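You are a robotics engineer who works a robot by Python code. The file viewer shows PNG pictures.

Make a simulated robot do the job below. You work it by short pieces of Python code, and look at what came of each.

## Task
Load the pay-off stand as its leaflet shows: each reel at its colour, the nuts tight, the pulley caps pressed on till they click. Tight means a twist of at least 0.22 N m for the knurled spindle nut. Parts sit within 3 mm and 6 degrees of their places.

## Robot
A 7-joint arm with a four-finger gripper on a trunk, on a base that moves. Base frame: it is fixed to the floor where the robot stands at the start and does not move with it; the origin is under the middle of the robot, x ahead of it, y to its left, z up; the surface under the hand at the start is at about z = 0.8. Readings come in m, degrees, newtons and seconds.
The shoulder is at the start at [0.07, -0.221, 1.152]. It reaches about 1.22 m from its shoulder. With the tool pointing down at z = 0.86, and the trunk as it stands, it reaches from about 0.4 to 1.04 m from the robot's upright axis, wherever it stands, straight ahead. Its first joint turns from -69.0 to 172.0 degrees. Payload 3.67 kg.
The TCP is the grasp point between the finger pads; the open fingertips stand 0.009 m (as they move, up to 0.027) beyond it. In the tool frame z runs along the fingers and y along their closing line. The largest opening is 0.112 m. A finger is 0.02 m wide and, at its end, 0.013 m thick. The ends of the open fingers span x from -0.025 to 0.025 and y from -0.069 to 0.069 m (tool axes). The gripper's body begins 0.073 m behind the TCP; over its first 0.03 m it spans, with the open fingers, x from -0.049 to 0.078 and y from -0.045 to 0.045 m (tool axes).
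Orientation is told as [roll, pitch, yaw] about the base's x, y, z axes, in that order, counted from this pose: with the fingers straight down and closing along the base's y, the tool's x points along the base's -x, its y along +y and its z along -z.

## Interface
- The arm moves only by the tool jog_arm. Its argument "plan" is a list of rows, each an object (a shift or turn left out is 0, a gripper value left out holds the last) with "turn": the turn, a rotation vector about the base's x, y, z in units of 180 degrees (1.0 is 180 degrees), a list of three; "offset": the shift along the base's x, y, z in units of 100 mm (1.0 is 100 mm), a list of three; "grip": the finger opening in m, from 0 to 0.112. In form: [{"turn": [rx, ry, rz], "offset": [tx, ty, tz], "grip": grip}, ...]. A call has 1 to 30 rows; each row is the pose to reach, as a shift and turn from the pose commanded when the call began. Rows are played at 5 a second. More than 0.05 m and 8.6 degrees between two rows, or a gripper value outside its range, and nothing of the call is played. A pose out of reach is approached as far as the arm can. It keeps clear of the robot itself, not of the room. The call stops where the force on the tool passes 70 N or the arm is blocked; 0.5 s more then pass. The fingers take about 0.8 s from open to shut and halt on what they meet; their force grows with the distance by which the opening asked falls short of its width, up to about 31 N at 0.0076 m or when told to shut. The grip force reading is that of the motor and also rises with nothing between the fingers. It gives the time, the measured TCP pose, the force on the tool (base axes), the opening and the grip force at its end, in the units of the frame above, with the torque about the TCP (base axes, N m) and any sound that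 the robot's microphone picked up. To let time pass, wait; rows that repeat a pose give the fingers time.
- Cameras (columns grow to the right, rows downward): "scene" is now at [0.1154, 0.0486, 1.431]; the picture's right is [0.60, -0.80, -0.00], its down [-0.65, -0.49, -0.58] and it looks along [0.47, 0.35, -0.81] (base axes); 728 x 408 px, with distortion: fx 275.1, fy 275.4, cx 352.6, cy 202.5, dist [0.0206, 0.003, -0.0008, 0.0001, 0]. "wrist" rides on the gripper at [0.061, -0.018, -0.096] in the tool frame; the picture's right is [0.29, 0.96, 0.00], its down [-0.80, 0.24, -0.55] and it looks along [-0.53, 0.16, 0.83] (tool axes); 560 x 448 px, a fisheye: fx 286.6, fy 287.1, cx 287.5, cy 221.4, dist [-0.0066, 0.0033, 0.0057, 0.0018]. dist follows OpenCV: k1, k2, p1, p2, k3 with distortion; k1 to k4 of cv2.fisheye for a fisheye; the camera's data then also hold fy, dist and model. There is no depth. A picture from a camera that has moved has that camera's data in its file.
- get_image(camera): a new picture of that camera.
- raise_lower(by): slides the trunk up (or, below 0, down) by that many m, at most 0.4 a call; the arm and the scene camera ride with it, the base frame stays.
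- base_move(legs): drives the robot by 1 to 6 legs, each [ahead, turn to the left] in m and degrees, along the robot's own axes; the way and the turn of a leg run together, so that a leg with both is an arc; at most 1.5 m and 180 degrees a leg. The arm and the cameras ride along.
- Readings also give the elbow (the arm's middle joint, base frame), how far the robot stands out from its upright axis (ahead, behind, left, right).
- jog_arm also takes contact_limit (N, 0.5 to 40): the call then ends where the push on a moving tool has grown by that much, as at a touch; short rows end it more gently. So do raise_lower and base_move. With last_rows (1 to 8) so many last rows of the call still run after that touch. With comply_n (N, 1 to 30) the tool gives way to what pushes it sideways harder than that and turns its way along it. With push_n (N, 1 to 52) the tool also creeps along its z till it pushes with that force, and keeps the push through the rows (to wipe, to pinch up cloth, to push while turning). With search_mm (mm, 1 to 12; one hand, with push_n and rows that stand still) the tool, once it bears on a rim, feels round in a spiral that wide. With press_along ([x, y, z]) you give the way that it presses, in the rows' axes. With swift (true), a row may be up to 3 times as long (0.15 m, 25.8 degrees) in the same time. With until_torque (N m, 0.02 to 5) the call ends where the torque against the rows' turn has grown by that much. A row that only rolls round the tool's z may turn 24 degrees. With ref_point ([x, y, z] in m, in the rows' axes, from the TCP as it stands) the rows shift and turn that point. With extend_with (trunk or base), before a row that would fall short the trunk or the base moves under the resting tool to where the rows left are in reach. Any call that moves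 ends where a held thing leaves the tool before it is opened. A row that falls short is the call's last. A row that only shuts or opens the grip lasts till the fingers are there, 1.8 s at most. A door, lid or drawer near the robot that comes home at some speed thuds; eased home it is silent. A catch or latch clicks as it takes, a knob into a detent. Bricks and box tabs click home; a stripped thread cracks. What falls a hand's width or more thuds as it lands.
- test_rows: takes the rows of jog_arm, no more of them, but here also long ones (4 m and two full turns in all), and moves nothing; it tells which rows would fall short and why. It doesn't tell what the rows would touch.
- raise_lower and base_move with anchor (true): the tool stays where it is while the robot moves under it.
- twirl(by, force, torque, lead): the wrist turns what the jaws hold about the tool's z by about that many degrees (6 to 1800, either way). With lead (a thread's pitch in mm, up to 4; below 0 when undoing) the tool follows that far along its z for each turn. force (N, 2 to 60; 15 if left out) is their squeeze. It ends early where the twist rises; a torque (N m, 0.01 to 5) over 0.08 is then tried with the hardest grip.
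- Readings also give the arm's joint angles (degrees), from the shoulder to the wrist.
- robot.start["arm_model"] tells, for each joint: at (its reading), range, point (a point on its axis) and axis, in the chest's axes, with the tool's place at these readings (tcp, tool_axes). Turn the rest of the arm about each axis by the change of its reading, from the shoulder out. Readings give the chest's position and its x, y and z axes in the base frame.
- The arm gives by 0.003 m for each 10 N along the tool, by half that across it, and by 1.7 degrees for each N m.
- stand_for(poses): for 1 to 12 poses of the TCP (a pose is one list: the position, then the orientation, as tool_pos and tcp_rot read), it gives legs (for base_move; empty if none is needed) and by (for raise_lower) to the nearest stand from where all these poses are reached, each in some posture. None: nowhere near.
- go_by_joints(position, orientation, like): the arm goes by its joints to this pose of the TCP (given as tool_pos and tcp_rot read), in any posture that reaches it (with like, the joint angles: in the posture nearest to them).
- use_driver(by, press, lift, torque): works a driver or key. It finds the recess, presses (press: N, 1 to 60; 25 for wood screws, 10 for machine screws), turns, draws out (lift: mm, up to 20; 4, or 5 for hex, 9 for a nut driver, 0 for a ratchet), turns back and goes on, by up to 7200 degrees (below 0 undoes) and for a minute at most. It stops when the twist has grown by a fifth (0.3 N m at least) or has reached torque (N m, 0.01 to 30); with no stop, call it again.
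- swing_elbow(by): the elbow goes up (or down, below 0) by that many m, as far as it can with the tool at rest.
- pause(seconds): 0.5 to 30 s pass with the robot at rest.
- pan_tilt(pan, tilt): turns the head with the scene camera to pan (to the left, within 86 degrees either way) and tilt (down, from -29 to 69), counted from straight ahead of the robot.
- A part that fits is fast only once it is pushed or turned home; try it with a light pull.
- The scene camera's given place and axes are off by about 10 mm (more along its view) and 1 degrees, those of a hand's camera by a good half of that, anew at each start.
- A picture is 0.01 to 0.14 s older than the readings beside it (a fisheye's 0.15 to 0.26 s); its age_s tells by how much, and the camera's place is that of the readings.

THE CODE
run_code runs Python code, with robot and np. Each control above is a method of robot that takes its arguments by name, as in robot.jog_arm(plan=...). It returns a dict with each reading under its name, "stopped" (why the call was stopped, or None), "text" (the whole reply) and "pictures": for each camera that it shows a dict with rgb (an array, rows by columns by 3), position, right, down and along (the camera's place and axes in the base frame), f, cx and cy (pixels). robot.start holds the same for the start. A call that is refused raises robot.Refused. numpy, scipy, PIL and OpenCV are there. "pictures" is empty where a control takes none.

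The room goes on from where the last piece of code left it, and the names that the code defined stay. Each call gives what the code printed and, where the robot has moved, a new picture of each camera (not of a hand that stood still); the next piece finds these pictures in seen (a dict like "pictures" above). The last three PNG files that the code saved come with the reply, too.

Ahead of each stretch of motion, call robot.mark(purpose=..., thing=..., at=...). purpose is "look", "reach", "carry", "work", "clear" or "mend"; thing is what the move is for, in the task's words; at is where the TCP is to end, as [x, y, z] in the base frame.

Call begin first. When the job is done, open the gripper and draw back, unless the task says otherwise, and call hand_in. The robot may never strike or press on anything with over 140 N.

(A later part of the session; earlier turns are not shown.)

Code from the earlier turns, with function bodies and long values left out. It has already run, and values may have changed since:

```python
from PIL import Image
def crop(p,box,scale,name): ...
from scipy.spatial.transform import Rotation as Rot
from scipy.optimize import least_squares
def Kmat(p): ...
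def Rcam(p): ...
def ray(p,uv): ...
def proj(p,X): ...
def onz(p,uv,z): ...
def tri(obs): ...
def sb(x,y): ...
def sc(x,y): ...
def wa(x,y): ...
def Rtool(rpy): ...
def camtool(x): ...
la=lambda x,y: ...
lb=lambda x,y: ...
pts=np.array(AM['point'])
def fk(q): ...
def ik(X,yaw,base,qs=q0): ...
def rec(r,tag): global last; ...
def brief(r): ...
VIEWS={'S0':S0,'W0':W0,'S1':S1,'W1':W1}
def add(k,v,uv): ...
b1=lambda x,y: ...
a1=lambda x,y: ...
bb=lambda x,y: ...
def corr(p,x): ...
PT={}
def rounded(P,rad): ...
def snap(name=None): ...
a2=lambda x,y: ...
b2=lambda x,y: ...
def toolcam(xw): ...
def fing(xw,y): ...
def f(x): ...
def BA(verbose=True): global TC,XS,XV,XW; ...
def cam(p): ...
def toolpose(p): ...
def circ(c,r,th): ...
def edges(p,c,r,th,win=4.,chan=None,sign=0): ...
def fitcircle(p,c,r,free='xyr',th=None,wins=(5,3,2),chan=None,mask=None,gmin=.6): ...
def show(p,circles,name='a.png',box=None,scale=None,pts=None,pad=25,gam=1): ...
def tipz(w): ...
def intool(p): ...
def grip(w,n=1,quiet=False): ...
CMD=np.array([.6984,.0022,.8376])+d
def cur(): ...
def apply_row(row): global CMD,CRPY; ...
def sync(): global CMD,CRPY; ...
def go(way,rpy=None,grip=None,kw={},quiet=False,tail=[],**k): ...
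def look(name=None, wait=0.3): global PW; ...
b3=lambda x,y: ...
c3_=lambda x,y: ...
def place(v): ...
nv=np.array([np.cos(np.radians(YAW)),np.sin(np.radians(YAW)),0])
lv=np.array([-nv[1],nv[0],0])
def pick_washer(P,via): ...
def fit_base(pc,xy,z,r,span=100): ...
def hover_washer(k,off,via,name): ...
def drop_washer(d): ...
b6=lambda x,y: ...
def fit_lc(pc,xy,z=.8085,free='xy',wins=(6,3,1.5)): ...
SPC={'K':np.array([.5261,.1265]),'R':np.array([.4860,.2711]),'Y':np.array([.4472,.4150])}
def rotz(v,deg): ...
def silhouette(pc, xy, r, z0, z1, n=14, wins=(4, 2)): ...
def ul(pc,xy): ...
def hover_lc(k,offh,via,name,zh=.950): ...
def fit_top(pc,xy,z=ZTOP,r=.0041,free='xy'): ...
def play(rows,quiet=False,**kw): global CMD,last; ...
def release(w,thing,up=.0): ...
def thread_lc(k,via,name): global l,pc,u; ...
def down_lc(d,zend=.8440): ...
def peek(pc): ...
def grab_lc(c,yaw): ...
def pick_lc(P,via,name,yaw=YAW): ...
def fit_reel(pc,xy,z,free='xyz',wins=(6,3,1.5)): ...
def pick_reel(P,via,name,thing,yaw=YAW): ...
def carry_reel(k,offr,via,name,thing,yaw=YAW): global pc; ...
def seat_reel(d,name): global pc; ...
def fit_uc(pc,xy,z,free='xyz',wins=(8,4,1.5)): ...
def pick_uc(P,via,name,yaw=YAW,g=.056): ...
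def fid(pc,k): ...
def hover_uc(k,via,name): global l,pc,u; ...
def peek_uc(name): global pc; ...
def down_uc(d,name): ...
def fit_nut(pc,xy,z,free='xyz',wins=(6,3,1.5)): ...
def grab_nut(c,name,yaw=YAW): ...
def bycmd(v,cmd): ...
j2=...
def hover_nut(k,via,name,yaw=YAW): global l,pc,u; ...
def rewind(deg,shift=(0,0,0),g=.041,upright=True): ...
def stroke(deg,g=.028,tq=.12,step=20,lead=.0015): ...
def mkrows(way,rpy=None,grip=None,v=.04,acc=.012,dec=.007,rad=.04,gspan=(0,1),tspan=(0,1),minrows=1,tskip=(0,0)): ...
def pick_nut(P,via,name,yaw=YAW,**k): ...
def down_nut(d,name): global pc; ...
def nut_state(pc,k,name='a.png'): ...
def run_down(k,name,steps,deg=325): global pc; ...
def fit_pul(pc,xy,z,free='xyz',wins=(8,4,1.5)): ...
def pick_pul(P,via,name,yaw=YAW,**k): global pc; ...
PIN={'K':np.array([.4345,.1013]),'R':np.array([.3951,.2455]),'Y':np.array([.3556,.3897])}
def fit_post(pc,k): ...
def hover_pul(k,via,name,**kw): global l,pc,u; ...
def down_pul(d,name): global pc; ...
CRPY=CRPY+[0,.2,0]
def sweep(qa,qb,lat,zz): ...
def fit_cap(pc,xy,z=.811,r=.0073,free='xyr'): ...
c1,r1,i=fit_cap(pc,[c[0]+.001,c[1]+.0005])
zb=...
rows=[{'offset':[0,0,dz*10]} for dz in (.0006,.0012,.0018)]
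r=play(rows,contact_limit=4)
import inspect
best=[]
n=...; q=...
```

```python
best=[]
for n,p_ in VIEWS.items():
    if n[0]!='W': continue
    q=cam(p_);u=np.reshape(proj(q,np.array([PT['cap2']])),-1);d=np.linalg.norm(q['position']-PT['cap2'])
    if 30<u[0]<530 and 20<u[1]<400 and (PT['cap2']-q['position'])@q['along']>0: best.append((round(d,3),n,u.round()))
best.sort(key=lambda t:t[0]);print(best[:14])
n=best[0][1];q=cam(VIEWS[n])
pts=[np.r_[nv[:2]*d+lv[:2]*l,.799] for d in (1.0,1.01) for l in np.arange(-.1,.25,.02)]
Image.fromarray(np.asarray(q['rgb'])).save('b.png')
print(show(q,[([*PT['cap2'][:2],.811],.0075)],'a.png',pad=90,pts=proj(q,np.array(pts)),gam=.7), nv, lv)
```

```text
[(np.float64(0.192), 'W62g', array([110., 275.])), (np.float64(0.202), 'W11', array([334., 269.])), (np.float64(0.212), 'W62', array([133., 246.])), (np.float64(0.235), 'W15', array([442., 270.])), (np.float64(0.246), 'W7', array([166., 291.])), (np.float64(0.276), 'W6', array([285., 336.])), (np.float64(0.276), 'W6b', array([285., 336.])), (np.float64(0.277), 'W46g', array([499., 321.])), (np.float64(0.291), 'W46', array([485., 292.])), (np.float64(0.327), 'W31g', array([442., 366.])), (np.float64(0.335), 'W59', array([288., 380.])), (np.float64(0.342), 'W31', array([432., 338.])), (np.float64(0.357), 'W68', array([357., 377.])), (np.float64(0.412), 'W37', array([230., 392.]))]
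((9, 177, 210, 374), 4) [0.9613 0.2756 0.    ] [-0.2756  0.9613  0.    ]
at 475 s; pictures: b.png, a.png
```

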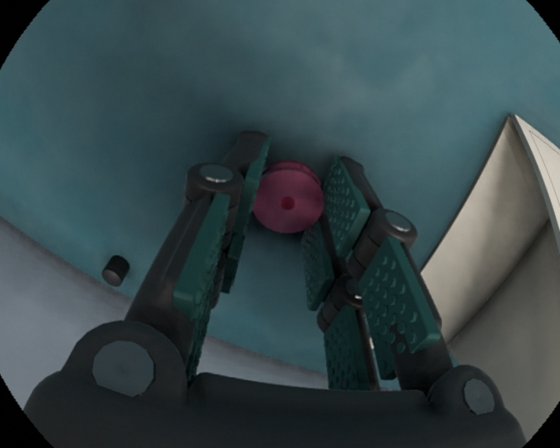

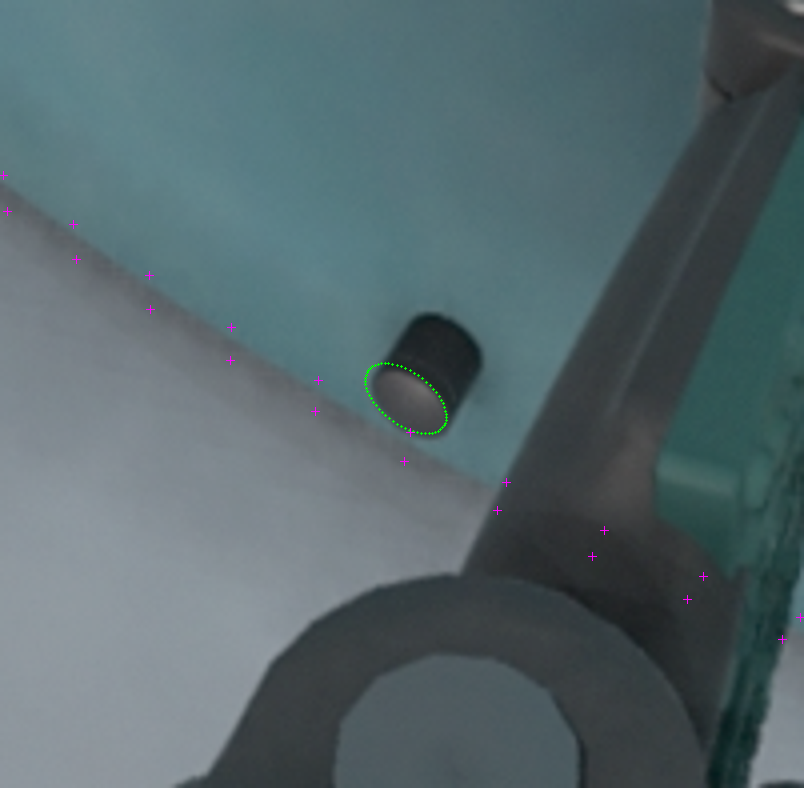

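```python
LEAN=[0,-6.5,16];RL=Rtool(LEAN);print(RL)
c=PT['cap2']+[0,.001,0]
g=np.r_[c[:2]-.0176*nv[:2],.8308]
hov=g+[0,0,.034]-.012*nv
way=[[CMD[0],CMD[1],.968],[.60,.28,.968],[.74,.305,.945],hov]
rows=mkrows(way,LEAN,.032,tskip=(6,2))
print(len(rows),robot.test_rows(plan=rows)['text'][:300])
release(.026,'pulley cap')
robot.mark(purpose='reach',thing='pulley cap',at=g.tolist())
r=go(way,LEAN,grip=.032,gspan=(.3,.8),tskip=(6,2))
pc=look('W71',wait=0);print(pc['dev'],pc['rpy'])
c2,r2,i=fit_cap(pc,c[:2])
pts=[np.r_[nv[:2]*1.004+lv[:2]*l,.799] for l in np.arange(-.1,.25,.02)]
print(show(pc,[(c2,r2),([c2[0],c2[1],.799],r2)],'a.png',pad=70,gam=.6,pts=proj(pc,np.array(pts))))
```

```text
[[-0.9551 -0.2756  0.1088]
 [-0.2739  0.9613  0.0312]
 [-0.1132  0.     -0.9936]]
19 every row is in reach
{'stopped': None, 'time': 480.3, 'tool_pos': [0.8859, 0.3385, 0.8651], 'tcp_rot': [-0.1, -6.4, 15.8], 'force': [-1.2, -0.2, 0.3], 'torque': [-0.01, 0.0, -0.01], 'gripper_width': 0.0317, 'finger_force': 0.1, 'joint angles': [108.5, 17.0, 36.3, 60.2, -50.8, -57.4, 42.4]}
   cmd [0.8857 0.3394 0.8648] dev [ 0.2165 -0.9377  0.3   ]
[ 0.0002  0.0008 -0.002 ] [ 0.1087 -6.4354 15.9379]
cap [0.9169 0.3485 0.811 ] 0.007273734173266556 75 0.23
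((193, 115, 358, 286), 5)
at 480 s; pictures: scene, wrist, a.png
```

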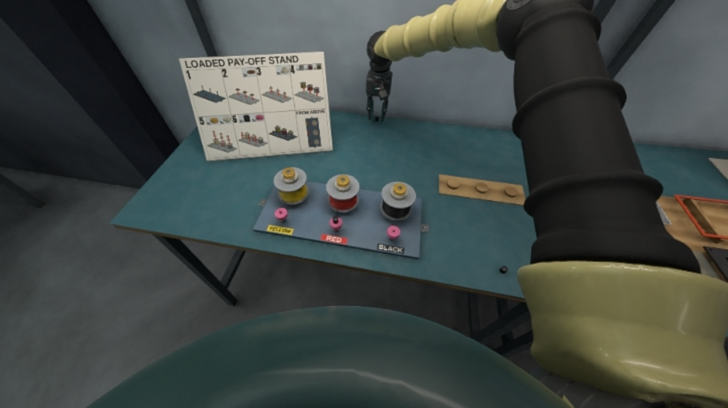

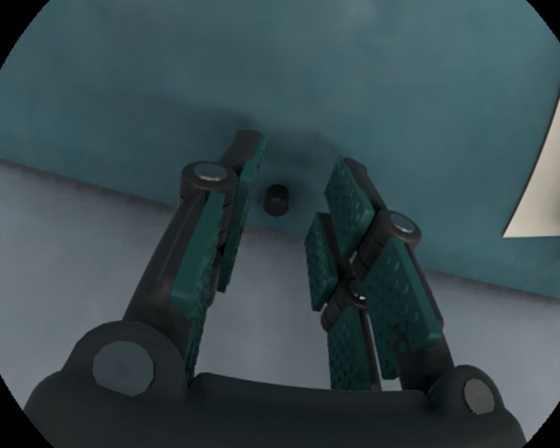

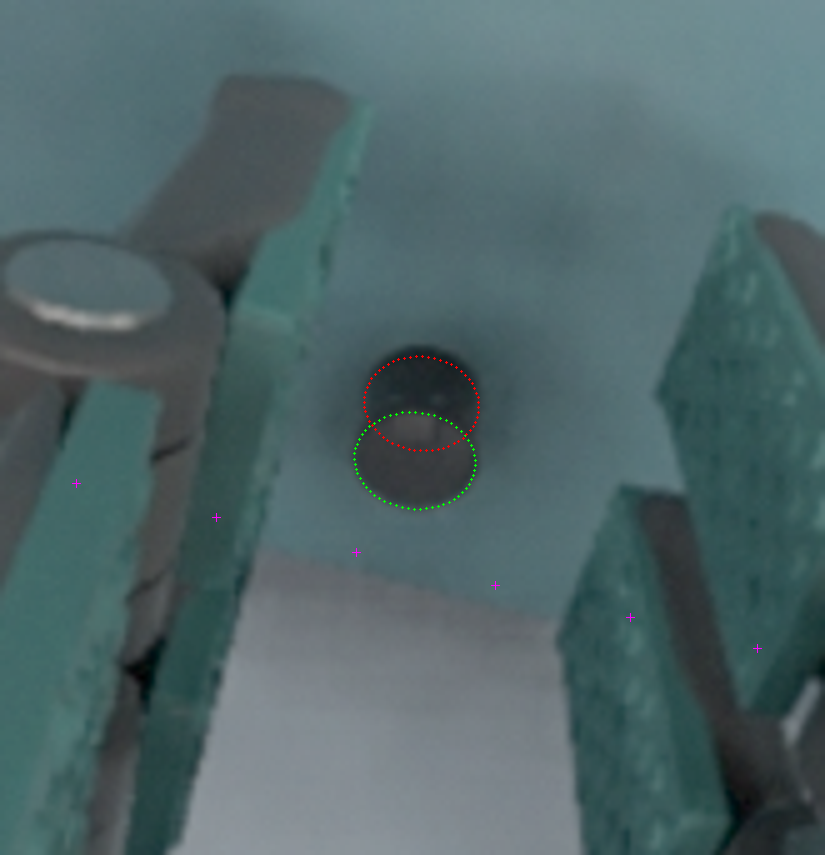

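```python
def fit_cap2(pc,xy,zb=.7995,r=.0075,h=.014):
    u=np.array(xy)-pc['position'][:2];a0=np.arctan2(-u[1],-u[0])
    cb,_,i=fitcircle(pc,[xy[0],xy[1],zb],r,free='xy',th=a0+np.radians(np.linspace(-80,80,50)),wins=(4,2,1.5),gmin=.3)
    ct,_,j=fitcircle(pc,[cb[0],cb[1],zb+h],r,free='xy',th=a0+np.pi+np.radians(np.linspace(-85,85,50)),wins=(3,1.5),gmin=.3)
    cz,_,k=fitcircle(pc,[cb[0],cb[1],zb+h],r,free='z',th=a0+np.pi+np.radians(np.linspace(-85,85,50)),wins=(3,1.5),gmin=.3)
    print('foot',cb,i['n'],i['med'],'top',ct,j['n'],j['med'],'z',cz[2]);return cb,ct,np.vstack([i['E'],j['E']])
cb,ct,E=fit_cap2(pc,[.9155,.348])
show(pc,[(cb,.0075),(ct,.0075)],'a.png',pad=12,gam=.5,pts=E)
print(silhouette(pc,cb[:2],.0075,.802,.811))
ed=onz(pc,np.array([[193+260/5,115+548/5],[193+550/5,115+618/5]]),.7995);print('edge',ed@nv,'cap',cb@nv)
q=cam(VIEWS['W68']);q['position']=q['position']-toolpose(VIEWS['W68'])[0]+np.array([.7431,.1443,.865]);_=fit_cap2(q,c1[:2])
```

```text
foot [0.9155 0.3478 0.7995] 50 0.15 top [0.9147 0.3474 0.8135] 50 0.11 z 0.8124957958116372
(array([0.9154, 0.3479]), np.float64(0.007023670285469406), array([0.0002, 0.0002]))
edge [1.0074 1.0074] cap 0.9758688631738158
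foot [0.7429 0.1451 0.7995] 47 0.06 top [0.7424 0.1447 0.8135] 50 0.12 z 0.8123753616633684
at 480 s; pictures: a.png
```

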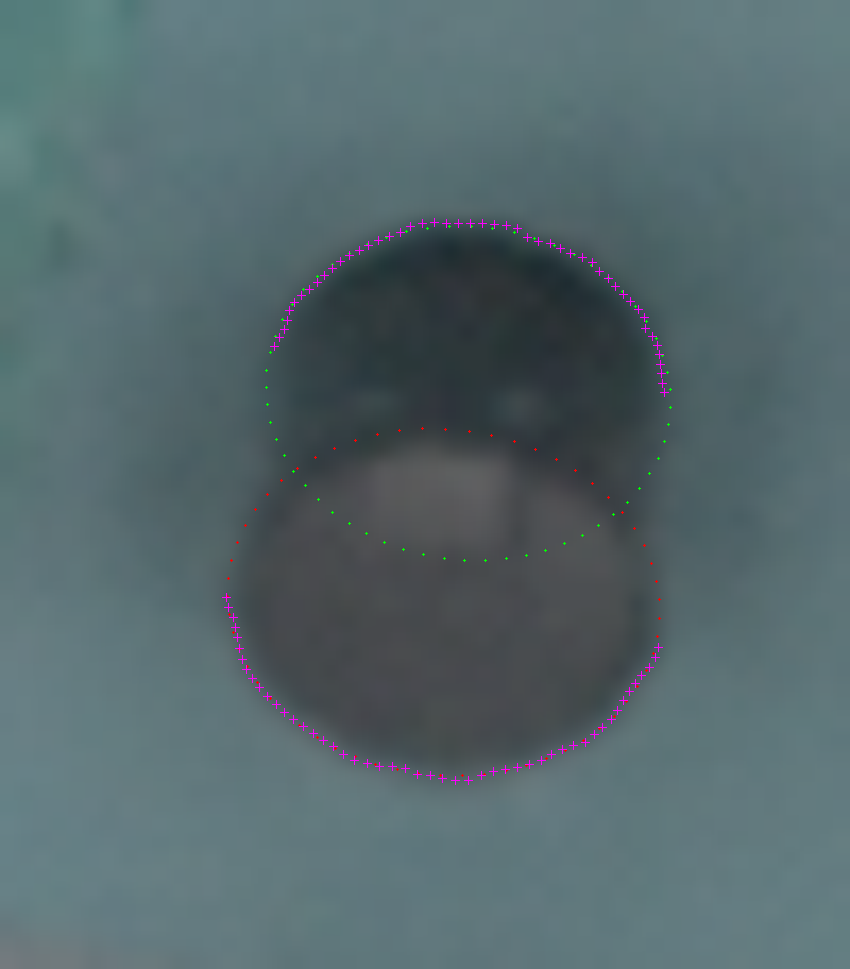

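```python
c2=np.array([.9152,.3477,.7995])
g=np.r_[c2[:2]-.0174*nv[:2],.8315]
robot.mark(purpose='reach',thing='pulley cap',at=g.tolist())
r=go([g+[0,0,.014],g],LEAN,grip=.027,rad=.012,kw=dict(contact_limit=4))
if not r['stopped']:
    r=play([{'grip':.008}])
pc=look('W71g',wait=.3);print(pc['dev'],pc['rpy'])
print(show(pc,[([c2[0],c2[1],.8125],.0075),(c2,.0075)],'a.png',pad=35,gam=.5))
```

```text
{'stopped': None, 'time': 482.3, 'tool_pos': [0.898, 0.343, 0.8316], 'tcp_rot': [0.0, -6.4, 15.8], 'force': [-0.5, -0.3, -0.2], 'torque': [-0.04, 0.0, 0.03], 'gripper_width': 0.0267, 'finger_force': 0.1, 'joint angles': [104.5, 16.2, 37.3, 55.9, -51.3, -57.2, 40.9]}
   cmd [0.8985 0.3429 0.8315] dev [-0.474   0.0961  0.1   ]
{'stopped': None, 'time': 483.1, 'tool_pos': [0.8977, 0.3418, 0.8321], 'tcp_rot': [0.0, -6.4, 15.8], 'force': [-0.5, -0.6, 0.2], 'torque': [0.0, 0.0, -0.01], 'gripper_width': 0.0153, 'finger_force': 23.3, 'joint angles': [104.5, 16.2, 37.3, 56.0, -51.3, -57.1, 40.9]}
   cmd [0.8985 0.3429 0.8315] dev [-0.774  -1.1039  0.6   ]
[ 0.      0.0009 -0.0014] [ 0.1347 -6.271  15.8911]
((227, 163, 329, 273), 9)
at 483 s; pictures: scene, wrist, a.png
```

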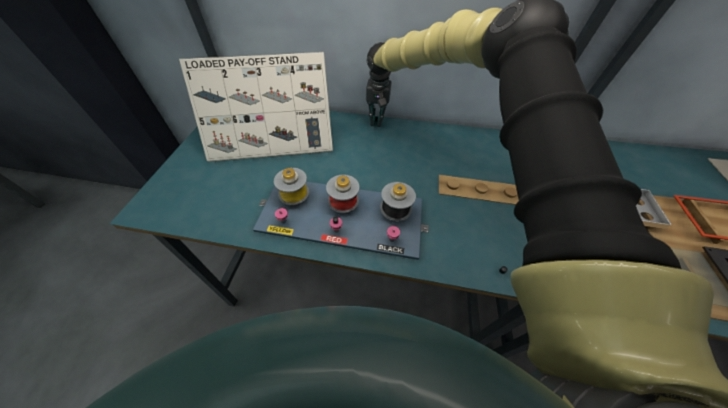

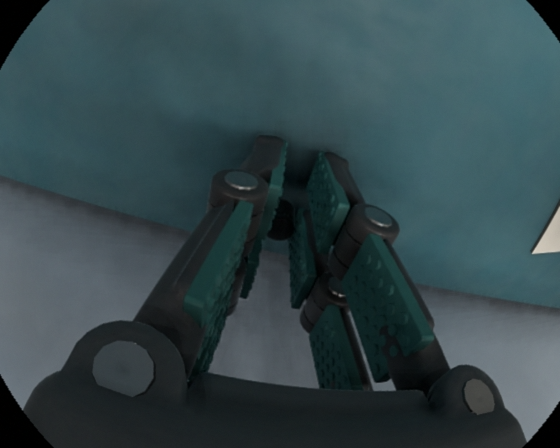

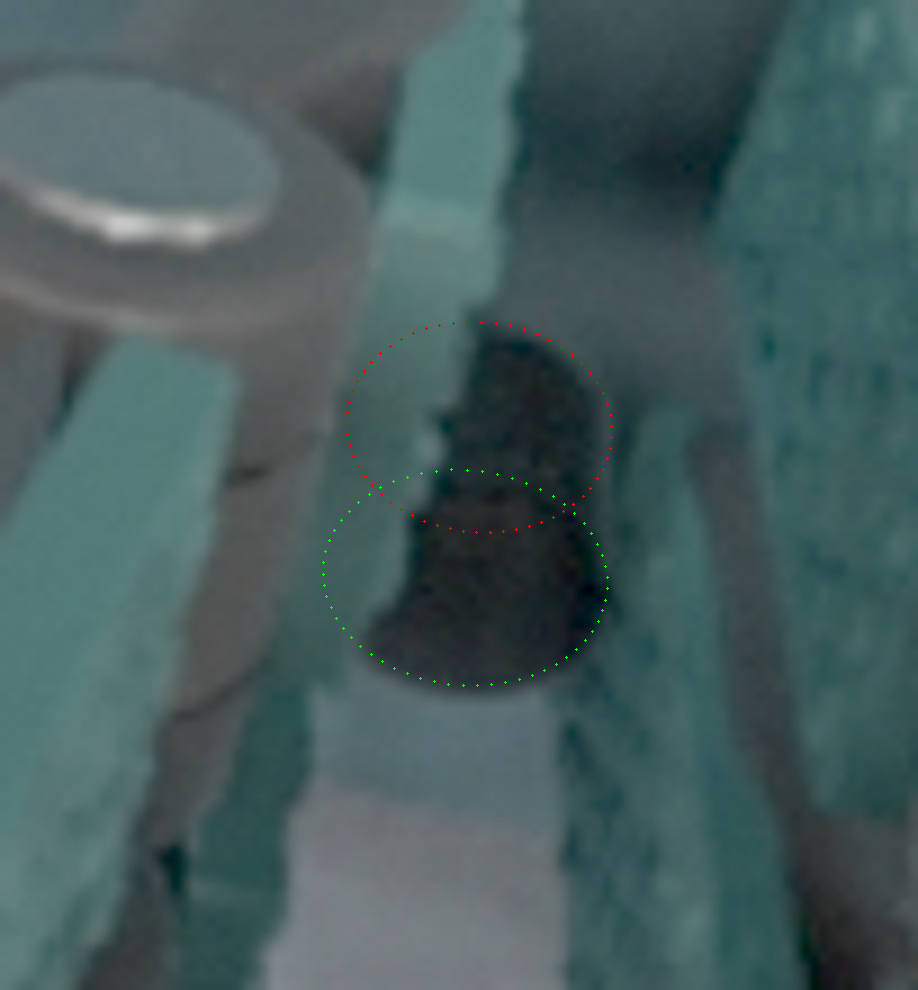

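```python
OFF2=.0176*nv[:2]
p=np.array(PIN['Y'])+[.0008,.0006];t=p-OFF2
robot.mark(purpose='carry',thing='pulley cap',at=[t[0],t[1],.888])
r=go([CMD+[0,0,.05]-.006*nv,[.74,.305,.955],[.55,.31,.972],[t[0],t[1],.972],[t[0],t[1],.906]],LEAN,rad=.035)
pc=look('W72',wait=0);print(pc['dev'],pc['rpy'])
print(show(pc,[([p[0],p[1],.8505],.016),([p[0],p[1],.8505],.003),([p[0],p[1],.86],.002),([p[0],p[1],CMD[2]-.032],.0075),([p[0],p[1],CMD[2]-.019],.0075)],'a.png',pad=25,gam=.6))
```

```text
{'stopped': None, 'time': 487.9, 'tool_pos': [0.3374, 0.3845, 0.9047], 'tcp_rot': [0.0, -6.7, 15.7], 'force': [0.6, 0.3, -0.4], 'torque': [0.02, -0.01, -0.01], 'gripper_width': 0.0153, 'finger_force': 23.0, 'joint angles': [137.9, -7.2, 40.6, 117.6, -55.3, -33.0, 101.6]}
   cmd [0.3395 0.3854 0.906 ] dev [-2.0818 -0.9488 -1.3   ]
[-0.0017  0.0003 -0.0021] [ 0.0242 -6.4488 16.0667]
((229, 135, 335, 263), 7)
at 488 s; pictures: scene, wrist, a.png
```

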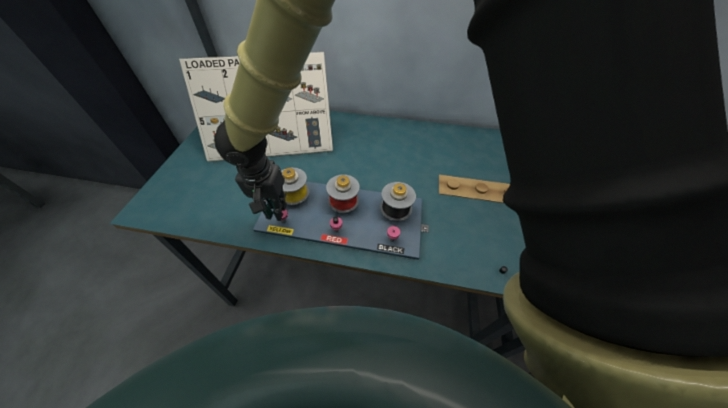

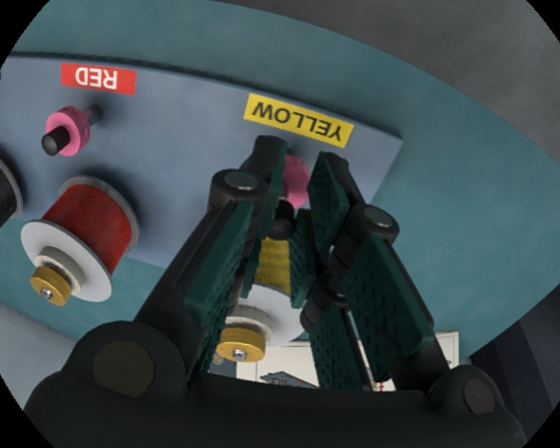

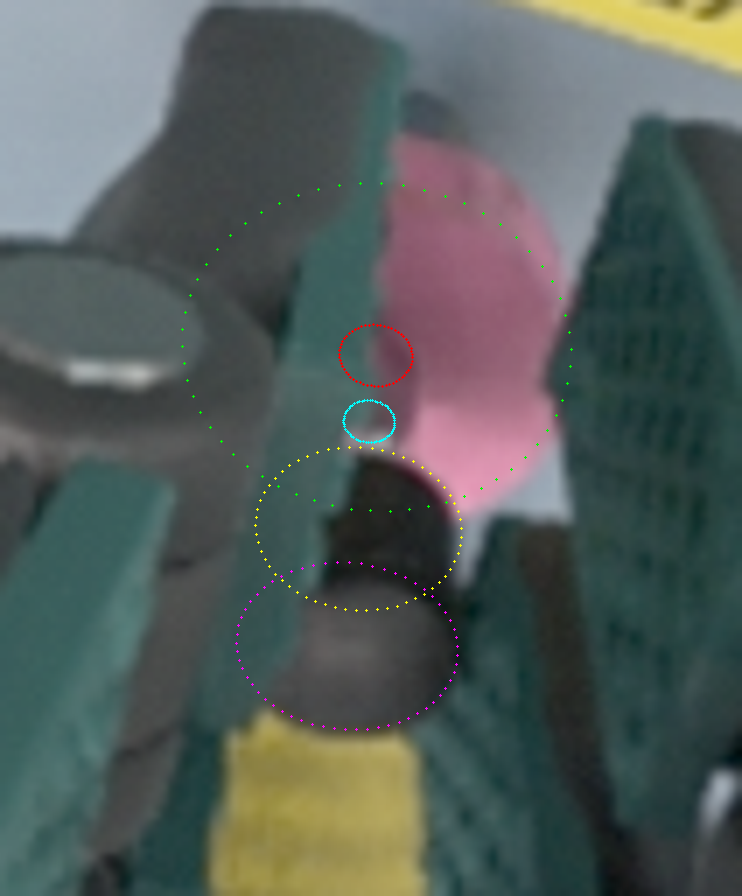

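```python
A=16+180
cR,_,i=fitcircle(pc,[*PIN['R'],.8505],.016,free='xy',wins=(6,3),chan=[.9,.1,.4],gmin=1);cR,_,i=fitcircle(pc,cR,.016,free='xyz',wins=(2,1.5),chan=[.9,.1,.4],gmin=1);print('R pulley',cR,i['n'],i['med'])
cs,_,i=fitcircle(pc,[*SPC['Y'],.9133],.004,free='xy',wins=(4,2));print('spindle',(cs[:2]-SPC['Y'])*1000,i['n'])
for dz in (0,.001,.002):
    b,_,i1=fitcircle(pc,[*p,.8385+dz],.016,free='xy',th=np.radians(np.linspace(A-75,A-10,30)),wins=(4,2),chan=[.9,-.4,-.2])
    t_,_,i2=fitcircle(pc,[*p,.8505+dz],.016,free='xy',th=np.radians(np.linspace(A-158,A-122,16)),wins=(4,2),chan=[.9,-.4,-.2])
    o=pc['position'];d1=ray(pc,i1['E']);d2=ray(pc,i2['E'])
    def f(x): 
        Q1=o+d1*((.8385+x[2]-o[2])/d1[:,2])[:,None];Q2=o+d2*((.8505+x[2]-o[2])/d2[:,2])[:,None]
        return np.r_[np.hypot(*(Q1[:,:2]-x[:2]).T)-.016,np.hypot(*(Q2[:,:2]-x[:2]).T)-.016]*1e3
    s=least_squares(lambda x:f(np.r_[x,dz]),p,loss='cauchy',f_scale=.15,x_scale=.001);print(dz,s.x,np.median(np.abs(s.fun)).round(3))
    if dz==.001: pin=s.x.copy();EE=np.vstack([i1['E'],i2['E']])
zb=CMD[2]-.032
u=p-pc['position'][:2];a0=np.arctan2(-u[1],-u[0])
cb,_,j1=fitcircle(pc,[*p,zb],.0075,free='xy',th=a0+np.radians(np.linspace(-80,-5,25)),wins=(3,1.5),gmin=.3)
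ct,_,j2=fitcircle(pc,[*p,zb+.013],.0075,free='xy',th=a0+np.pi+np.radians(np.linspace(-45,45,25)),wins=(3,1.5),gmin=.3)
print('cap foot',cb,'top',ct,'p',p)
show(pc,[([*pin,.8515],.016),([*pin,.8395],.016),([*pin,.8515],.003),(cb,.0075),(ct,.0075)],'a.png',pad=8,gam=.6,pts=np.vstack([EE,j1['E'],j2['E']]))
```

```text
R pulley [0.3962 0.2465 0.8522] 79 0.09
spindle [1.312  1.2151] 57
Traceback (most recent call last):
  File "code120", line 6, in <module>
    t_,_,i2=fitcircle(pc,[*p,.8505+dz],.016,free='xy',th=np.radians(np.linspace(A-158,A-122,16)),wins=(4,2),chan=[.9,-.4,-.2])
            ~~~~~~~~~^^^^^^^^^^^^^^^^^^^^^^^^^^^^^^^^^^^^^^^^^^^^^^^^^^^^^^^^^^^^^^^^^^^^^^^^^^^^^^^^^^^^^^^^^^^^^^^^^^^^^^^^^
  File "code18", line 59, in fitcircle
    E=E[ok];d=ray(p,E);o=p['position']
              ~~~^^^^^
  File "code2", line 12, in ray
    n=n.reshape(-1,2)
      ^^^^^^^^^
AttributeError: 'NoneType' object has no attribute 'reshape'
at 488 s; pictures: none, as the robot has not moved
```

```python
print([ (a,proj(pc,[p[0]+.016*np.cos(np.radians(a)),p[1]+.016*np.sin(np.radians(a)),.8505]).round()) for a in range(0,360,30)])
for dz in (0,.001,.002):
    b,_,i1=fitcircle(pc,[*p,.8385+dz],.016,free='xy',th=np.radians(np.linspace(A-75,A-22,30)),wins=(4,2),chan=[.9,-.4,-.2])
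    t_,_,i2=fitcircle(pc,[*p,.8505+dz],.016,free='xy',th=np.radians(np.linspace(A-160,A-130,16)),wins=(4,2),chan=None,gmin=.3)
    o=pc['position'];d1=ray(pc,i1['E']);d2=ray(pc,i2['E'])
    def f(x): 
        Q1=o+d1*((.8385+x[2]-o[2])/d1[:,2])[:,None];Q2=o+d2*((.8505+x[2]-o[2])/d2[:,2])[:,None]
        return np.r_[np.hypot(*(Q1[:,:2]-x[:2]).T)-.016,np.hypot(*(Q2[:,:2]-x[:2]).T)-.016]*1e3
    s=least_squares(lambda x:f(np.r_[x,dz]),p,loss='cauchy',f_scale=.15,x_scale=.001);print(dz,s.x,np.median(np.abs(s.fun)).round(3))
    if dz==.001: pin=s.x.copy();EE=np.vstack([i1['E'],i2['E']])
zb=CMD[2]-.032
u=p-pc['position'][:2];a0=np.arctan2(-u[1],-u[0])
cb,_,j1=fitcircle(pc,[*p,zb],.0075,free='xy',th=a0+np.radians(np.linspace(-80,-5,25)),wins=(3,1.5),gmin=.3)
ct,_,j2=fitcircle(pc,[*p,zb+.013],.0075,free='xy',th=a0+np.pi+np.radians(np.linspace(-45,45,25)),wins=(3,1.5),gmin=.3)
print('cap foot',cb,'top',ct,'p',p)
show(pc,[([*pin,.8515],.016),([*pin,.8395],.016),([*pin,.8515],.003),(cb,.0075),(ct,.0075)],'a.png',pad=8,gam=.6,pts=np.vstack([EE,j1['E'],j2['E']]))
```

```text
[(0, array([268., 204.])), (30, array([281., 207.])), (60, array([295., 205.])), (90, array([305., 198.])), (120, array([310., 187.])), (150, array([307., 175.])), (180, array([298., 165.])), (210, array([283., 161.])), (240, array([268., 164.])), (270, array([258., 172.])), (300, array([255., 184.])), (330, array([259., 196.]))]
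0 [0.3579 0.3915] 0.264
0.001 [0.3573 0.391 ] 0.352
0.002 [0.357  0.3909] 0.267
cap foot [0.3567 0.3902 0.874 ] top [0.3572 0.3909 0.887 ] p [0.3564 0.3903]
at 488 s; pictures: a.png
```

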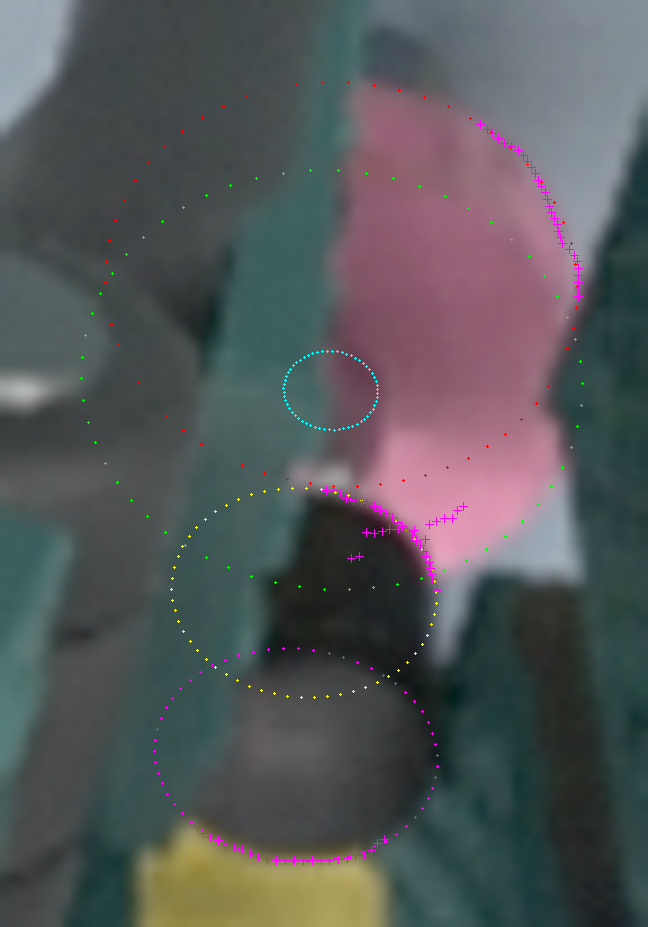

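```python
a=CMD[:2]+[.0001,.0003]
robot.mark(purpose='carry',thing='pulley cap',at=[a[0],a[1],.888])
rows=[{'offset':[*((a-CMD[:2])*10),(z-CMD[2])*10]} for z in (.900,.896,.8935,.891,.889,.887,.885,.883)]
r=play(rows,contact_limit=4);print([l for l in r['text'].split('\n') if 'heard' in l])
if r['stopped'] and CMD[2]<.8905:
    robot.mark(purpose='work',thing='pulley cap',at=[CMD[0],CMD[1],.883])
    rows=[{'offset':[0,0,-dz*10]} for dz in (.001,.003,.005,.007,.009,.011,.013,.015)]
    r=play(rows,contact_limit=22);print(r['text'])
```

```text
{'stopped': "stopped in row 8: the force on the tool changed by as much as was asked; the commanded pose now lies on the row's line, as far along as the tool got", 'time': 490.4, 'tool_pos': [0.3383, 0.3869, 0.8841], 'tcp_rot': [0.0, -6.7, 15.7], 'force': [0.5, 0.6, 1.7], 'torque': [0.03, -0.06, 0.03], 'gripper_width': 0.0153, 'finger_force': 23.4, 'joint angles': [136.6, -8.9, 39.2, 117.3, -56.9, -30.9, 103.1]}
   cmd [0.3396 0.3857 0.8841] dev [-1.2818  1.1512  0.    ]
[]
{'stopped': "stopped in row 8: the force on the tool changed by as much as was asked; the commanded pose now lies on the row's line, as far along as the tool got", 'time': 492.8, 'tool_pos': [0.3395, 0.3858, 0.877], 'tcp_rot': [0.2, -7.2, 15.9], 'force': [0.3, -0.1, 0.9], 'torque': [0.05, -0.06, -0.02], 'gripper_width': 0.0148, 'finger_force': 22.7, 'joint angles': [136.8, -10.0, 38.3, 117.4, -57.1, -29.5, 103.6]}
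   cmd [0.3396 0.3857 0.877 ] dev [-0.0818  0.0512  0.    ]
time: 492.8
tool_pos: [0.3395, 0.3858, 0.877]
tcp_rot: [0.2, -7.2, 15.9]
force: [0.3, -0.1, 0.9]
torque: [0.05, -0.06, -0.02]
gripper_width: 0.0148
finger_force: 22.7
joint angles: [136.8, -10.0, 38.3, 117.4, -57.1, -29.5, 103.6]
elbow: [0.3646, 0.128, 1.5039]
joints allow a turn about the tool's z of: [30.0, -290.0]
trunk travel left (down, up): [-0.603, 0.237]
robot x, y, heading: [-0.0646, -0.0189, 32.8]
stands out: [0.6, 0.28, 0.3, 0.3]
chest position: [-0.0644, -0.02, 1.1539]
chest axes: [[0.841, 0.541, 0.0], [-0.541, 0.841, -0.0002], [-0.0001, 0.0001, 1.0]]
head pan, tilt: [-5.9, 52.1]
heard: snap
stopped in row 8: the force on the tool changed by as much as was asked; the commanded pose now lies on the row's line, as far along as the tool got
at 493 s; pictures: scene, wrist
```

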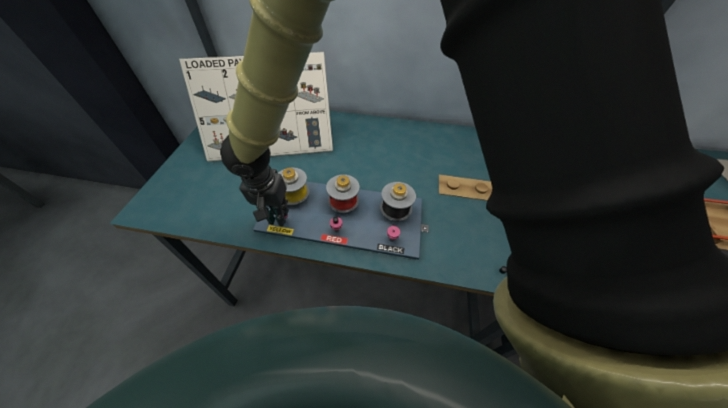

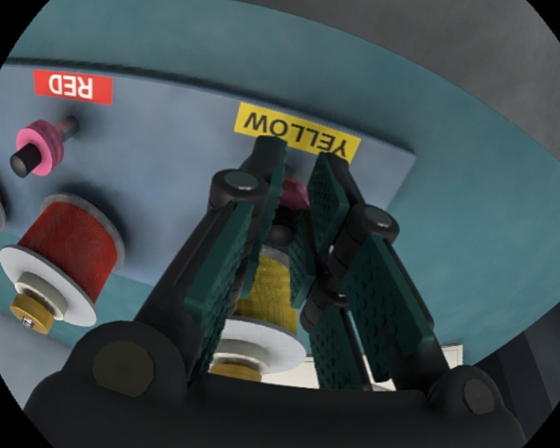

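```python
robot.mark(purpose='work',thing='pulley cap',at=[CMD[0],CMD[1],CMD[2]+.001])
rows=[{'offset':[0,0,dz*10]} for dz in (.0006,.0012,.0018,.0024)]
r=play(rows,contact_limit=4);print([l for l in r['text'].split('\n') if 'heard' in l])
pc=look('W73',wait=0)
p=np.array([.3568,.3908])
print(show(pc,[([p[0],p[1],.8505],.016),([p[0],p[1],.851],.0075),([p[0],p[1],.864],.0075)],'a.png',pad=15,gam=.55))
c3=PT['cap3']
for dz in (0,):
    rows=[{'offset':((np.array(w)-CMD)*10).tolist(),'turn':(Rot.from_matrix(Rtool([0,0,16])@Rtool(CRPY).T).as_rotvec()/np.pi).tolist()} for w in ([.34,.386,.96],[.43,.1,.96],[c3[0],c3[1],.90],[c3[0],c3[1],.829])]
    print(robot.test_rows(plan=rows)['text'])
print(robot.stand_for(poses=[[c3[0],c3[1],.829,0,0,16],[c3[0],c3[1],.92,0,0,16],[.4345,.1013,.93,0,0,16],[.4345,.1013,.875,0,0,16]]))
```

```text
{'stopped': "stopped in row 3: the force on the tool changed by as much as was asked; the commanded pose now lies on the row's line, as far along as the tool got", 'time': 493.8, 'tool_pos': [0.3397, 0.3859, 0.8772], 'tcp_rot': [0.3, -6.6, 15.7], 'force': [2.1, 2.7, 0.4], 'torque': [0.14, -0.03, 0.02], 'gripper_width': 0.0148, 'finger_force': 23.5, 'joint angles': [136.6, -9.7, 38.5, 117.3, -56.8, -29.7, 103.2]}
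   cmd [0.3396 0.3857 0.8772] dev [0.1182 0.1512 0.    ]
[]
((232, 175, 326, 262), 10)
would fall short: row 3, 4 (row 3: joint 4 at its end (1 is at the shoulder); short by 0.202 m and 0.0 degrees; the last pose is in reach with the trunk moved by 0.05 m; with extend_with the robot looks for a place from which the rows are in reach)
{'stopped': None, 'text': 'legs: []\nby: 0.1', 'legs': [], 'by': 0.1, 'pictures': {}}
at 494 s; pictures: scene, wrist, a.png
```

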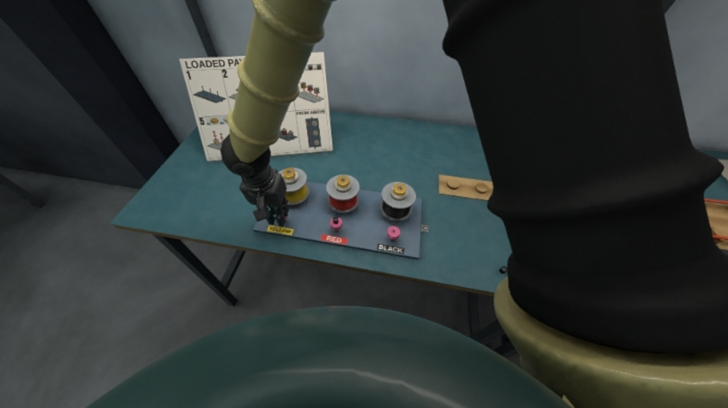

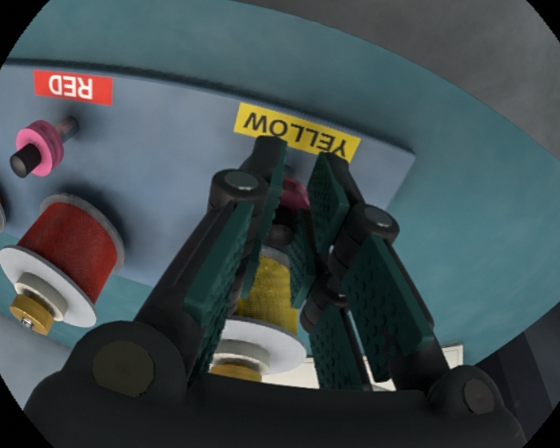

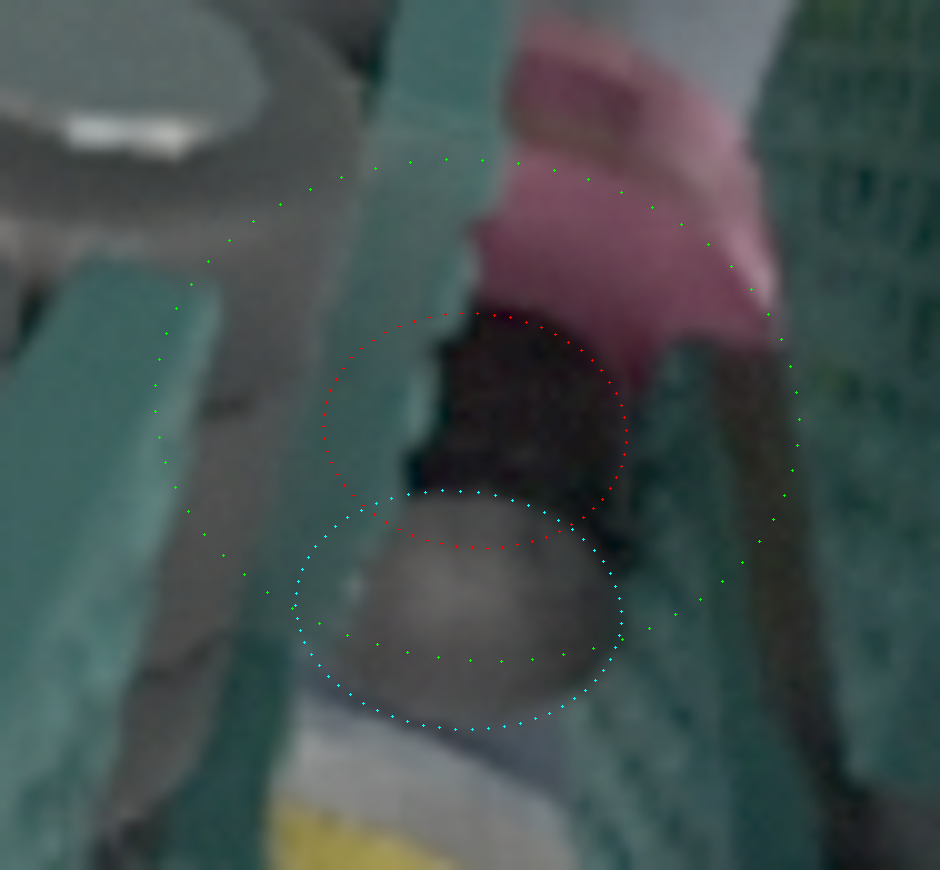

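```python
am=robot.start['arm_model']
print(am if not isinstance(am,dict) else {k:v for k,v in am.items()})
for by in (.1,.12,.15,.18):
    # raising the trunk is like lowering the targets
    pts=[[.34,.386,.877+by],[.40,.1,.96],[c3[0]-.02,c3[1]+.06,.91],[c3[0],c3[1],.865],[c3[0],c3[1],.829],[c3[0],c3[1]+.02,.90],[.4345,.1013,.92],[.4345,.1013,.875]]
    rows=[{'offset':((np.array(w)-[0,0,by]-CMD)*10).tolist(),'turn':(Rot.from_matrix(Rtool([0,0,16])@Rtool(CRPY).T).as_rotvec()/np.pi).tolist()} for w in pts]
    print(by,robot.test_rows(plan=rows)['text'])
```

```text
{'at': [160.37, 2.51, 17.51, 114.64, -10.93, -47.75, 23.16], 'range': [[-66.0, 170.0], [-23.0, 147.0], [-147.0, 147.0], [2.0, 144.0], [-164.0, 164.0], [-115.0, 115.0], [-172.0, 172.0]], 'point': [[0.0698, -0.1359, 0.0001], [0.0698, -0.2212, 0.0001], [0.1222, -0.228, 0.1469], [0.2773, -0.2329, 0.4782], [0.4068, -0.185, 0.4015], [0.6289, -0.0899, 0.1821], [0.6289, -0.0899, 0.1271]], 'axis': [[0.0, -1.0, 0.0002], [0.9419, -0.0001, -0.3358], [0.3355, -0.0435, 0.941], [-0.2695, 0.9528, 0.1401], [0.6806, 0.2914, -0.6723], [0.3938, -0.9192, 0.0002], [0.0003, -0.0002, -1.0]], 'slides': [False, False, False, False, False, False, False], 'tcp': [0.6289, -0.0899, -0.0394], 'tool_axes': [[-1.0, -0.0006, -0.0003], [-0.0006, 1.0, -0.0002], [0.0003, -0.0002, -1.0]]}
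0.1 would fall short: row 3, 4 (row 3: joint 4 at its end (1 is at the shoulder); short by 0.178 m and 0.0 degrees; another posture of the arm reaches the last pose; with extend_with the robot looks for a place from which the rows are in reach)
0.12 would fall short: row 3, 4 (row 3: joint 4 at its end (1 is at the shoulder); short by 0.158 m and 0.0 degrees; another posture of the arm reaches the last pose; with extend_with the robot looks for a place from which the rows are in reach)
0.15 every row is in reach
0.18 every row is in reach
at 494 s; pictures: scene, wrist
```

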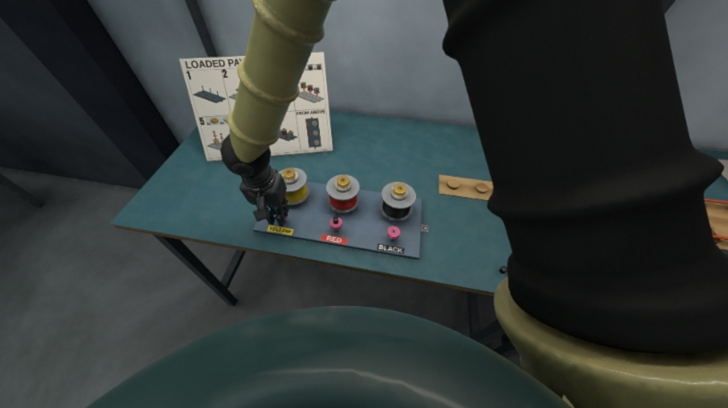

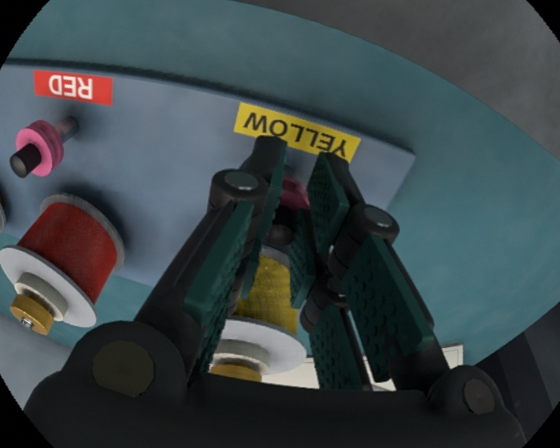

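```python
release(.030,'pulley cap')
robot.mark(purpose='clear',thing='pulley cap',at=(CMD+[0,0,.18]).tolist())
r=robot.raise_lower(by=.18);last=r;print(r['stopped'],r['tool_pos'],r['tcp_rot'],r['force'])
if not r['stopped']:
    CMD=CMD+[0,0,.18]
    way=[[c3[0]-.006,c3[1]+.025,.90],[c3[0],c3[1],.865]]
    tr=robot.test_rows(plan=mkrows(way,16))['text'];print(tr)
    if 'every row' in tr:
        robot.mark(purpose='reach',thing='pulley cap',at=[c3[0],c3[1],.829])
        r=go(way,16,grip=.034,gspan=(.3,.8));print(r['elbow'])
        pc=look('W74',wait=0);print(pc['dev'],pc['rpy'])
        print(show(pc,[([c3[0],c3[1],.8125],.0075),([c3[0],c3[1],.7995],.0075)],'a.png',pad=35,gam=.6))
```

```text
None [0.3395, 0.3844, 1.0577] [0.3, -6.6, 15.7] [-0.4, 0.2, 0.3]
every row is in reach
{'stopped': None, 'time': 503.1, 'tool_pos': [0.4761, -0.1781, 0.8654], 'tcp_rot': [0.1, -0.2, 15.9], 'force': [-0.3, -0.6, 0.9], 'torque': [0.0, 0.02, 0.04], 'gripper_width': 0.0338, 'finger_force': 0.1, 'joint angles': [134.1, 59.0, -10.0, 136.7, -126.8, -35.3, 94.2]}
   cmd [ 0.4783 -0.174   0.865 ] dev [-2.2039 -4.0837  0.4   ]
[0.5361, -0.4294, 1.4913]
[-0.0026 -0.0023 -0.0003] [ 0.0535 -0.0783 16.1035]
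((238, 115, 336, 218), 9)
at 503 s; pictures: scene, wrist, a.png
```

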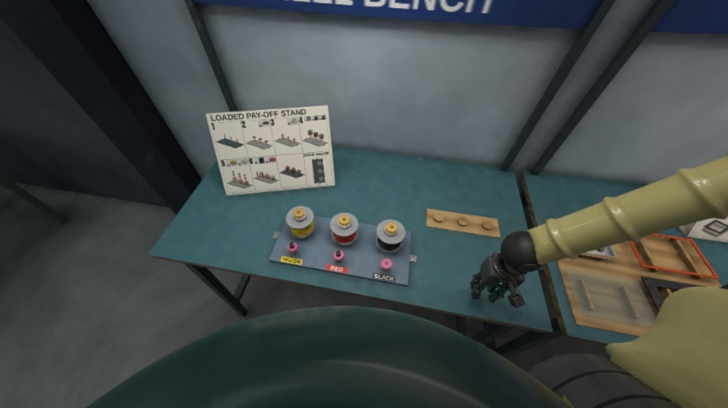

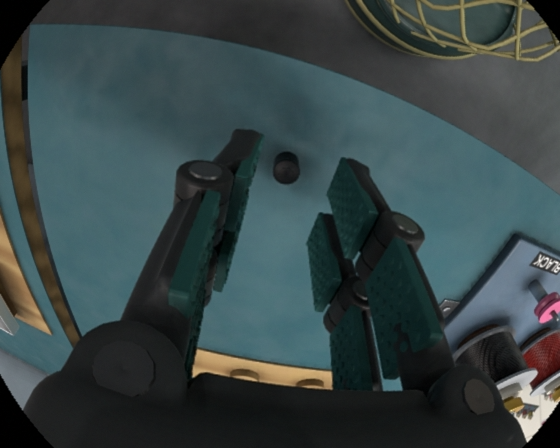

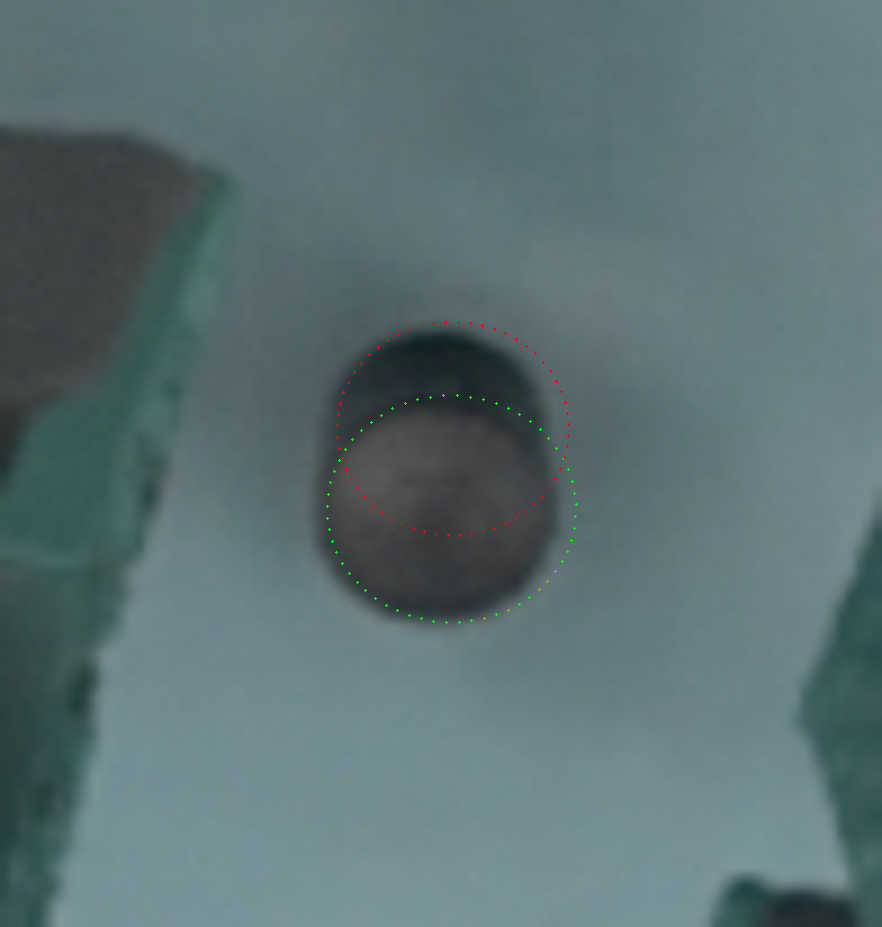

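```python
cb,ct,E=fit_cap2(pc,[c3[0]+.0007,c3[1]-.0008],h=.013)
g=np.r_[(cb[:2]+ct[:2])/2,.829]
robot.mark(purpose='reach',thing='pulley cap',at=g.tolist())
r=go([g],16,grip=.026,tail=[.006])
pc=look('W74g',wait=.3);print(pc['dev'],pc['rpy'])
print(show(pc,[([g[0],g[1],.8125],.0075),([g[0],g[1],.7995],.0075)],'a.png',pad=20,gam=.45))
```

```text
foot [ 0.4794 -0.1746  0.7995] 50 0.1 top [ 0.4789 -0.1748  0.8125] 50 0.09 z 0.8115640033463065
{'stopped': None, 'time': 504.9, 'tool_pos': [0.4793, -0.1755, 0.8294], 'tcp_rot': [0.1, -0.2, 15.9], 'force': [-0.3, 0.4, -0.4], 'torque': [0.02, -0.02, -0.01], 'gripper_width': 0.0102, 'finger_force': 17.3, 'joint angles': [126.5, 61.5, -4.5, 133.6, -129.5, -36.4, 94.7]}
   cmd [ 0.4792 -0.1747  0.829 ] dev [ 0.1326 -0.7919  0.4   ]
[-0.0005 -0.0015 -0.0001] [ 0.1182  0.047  16.0637]
((249, 156, 324, 239), 12)
at 505 s; pictures: scene, wrist, a.png
```

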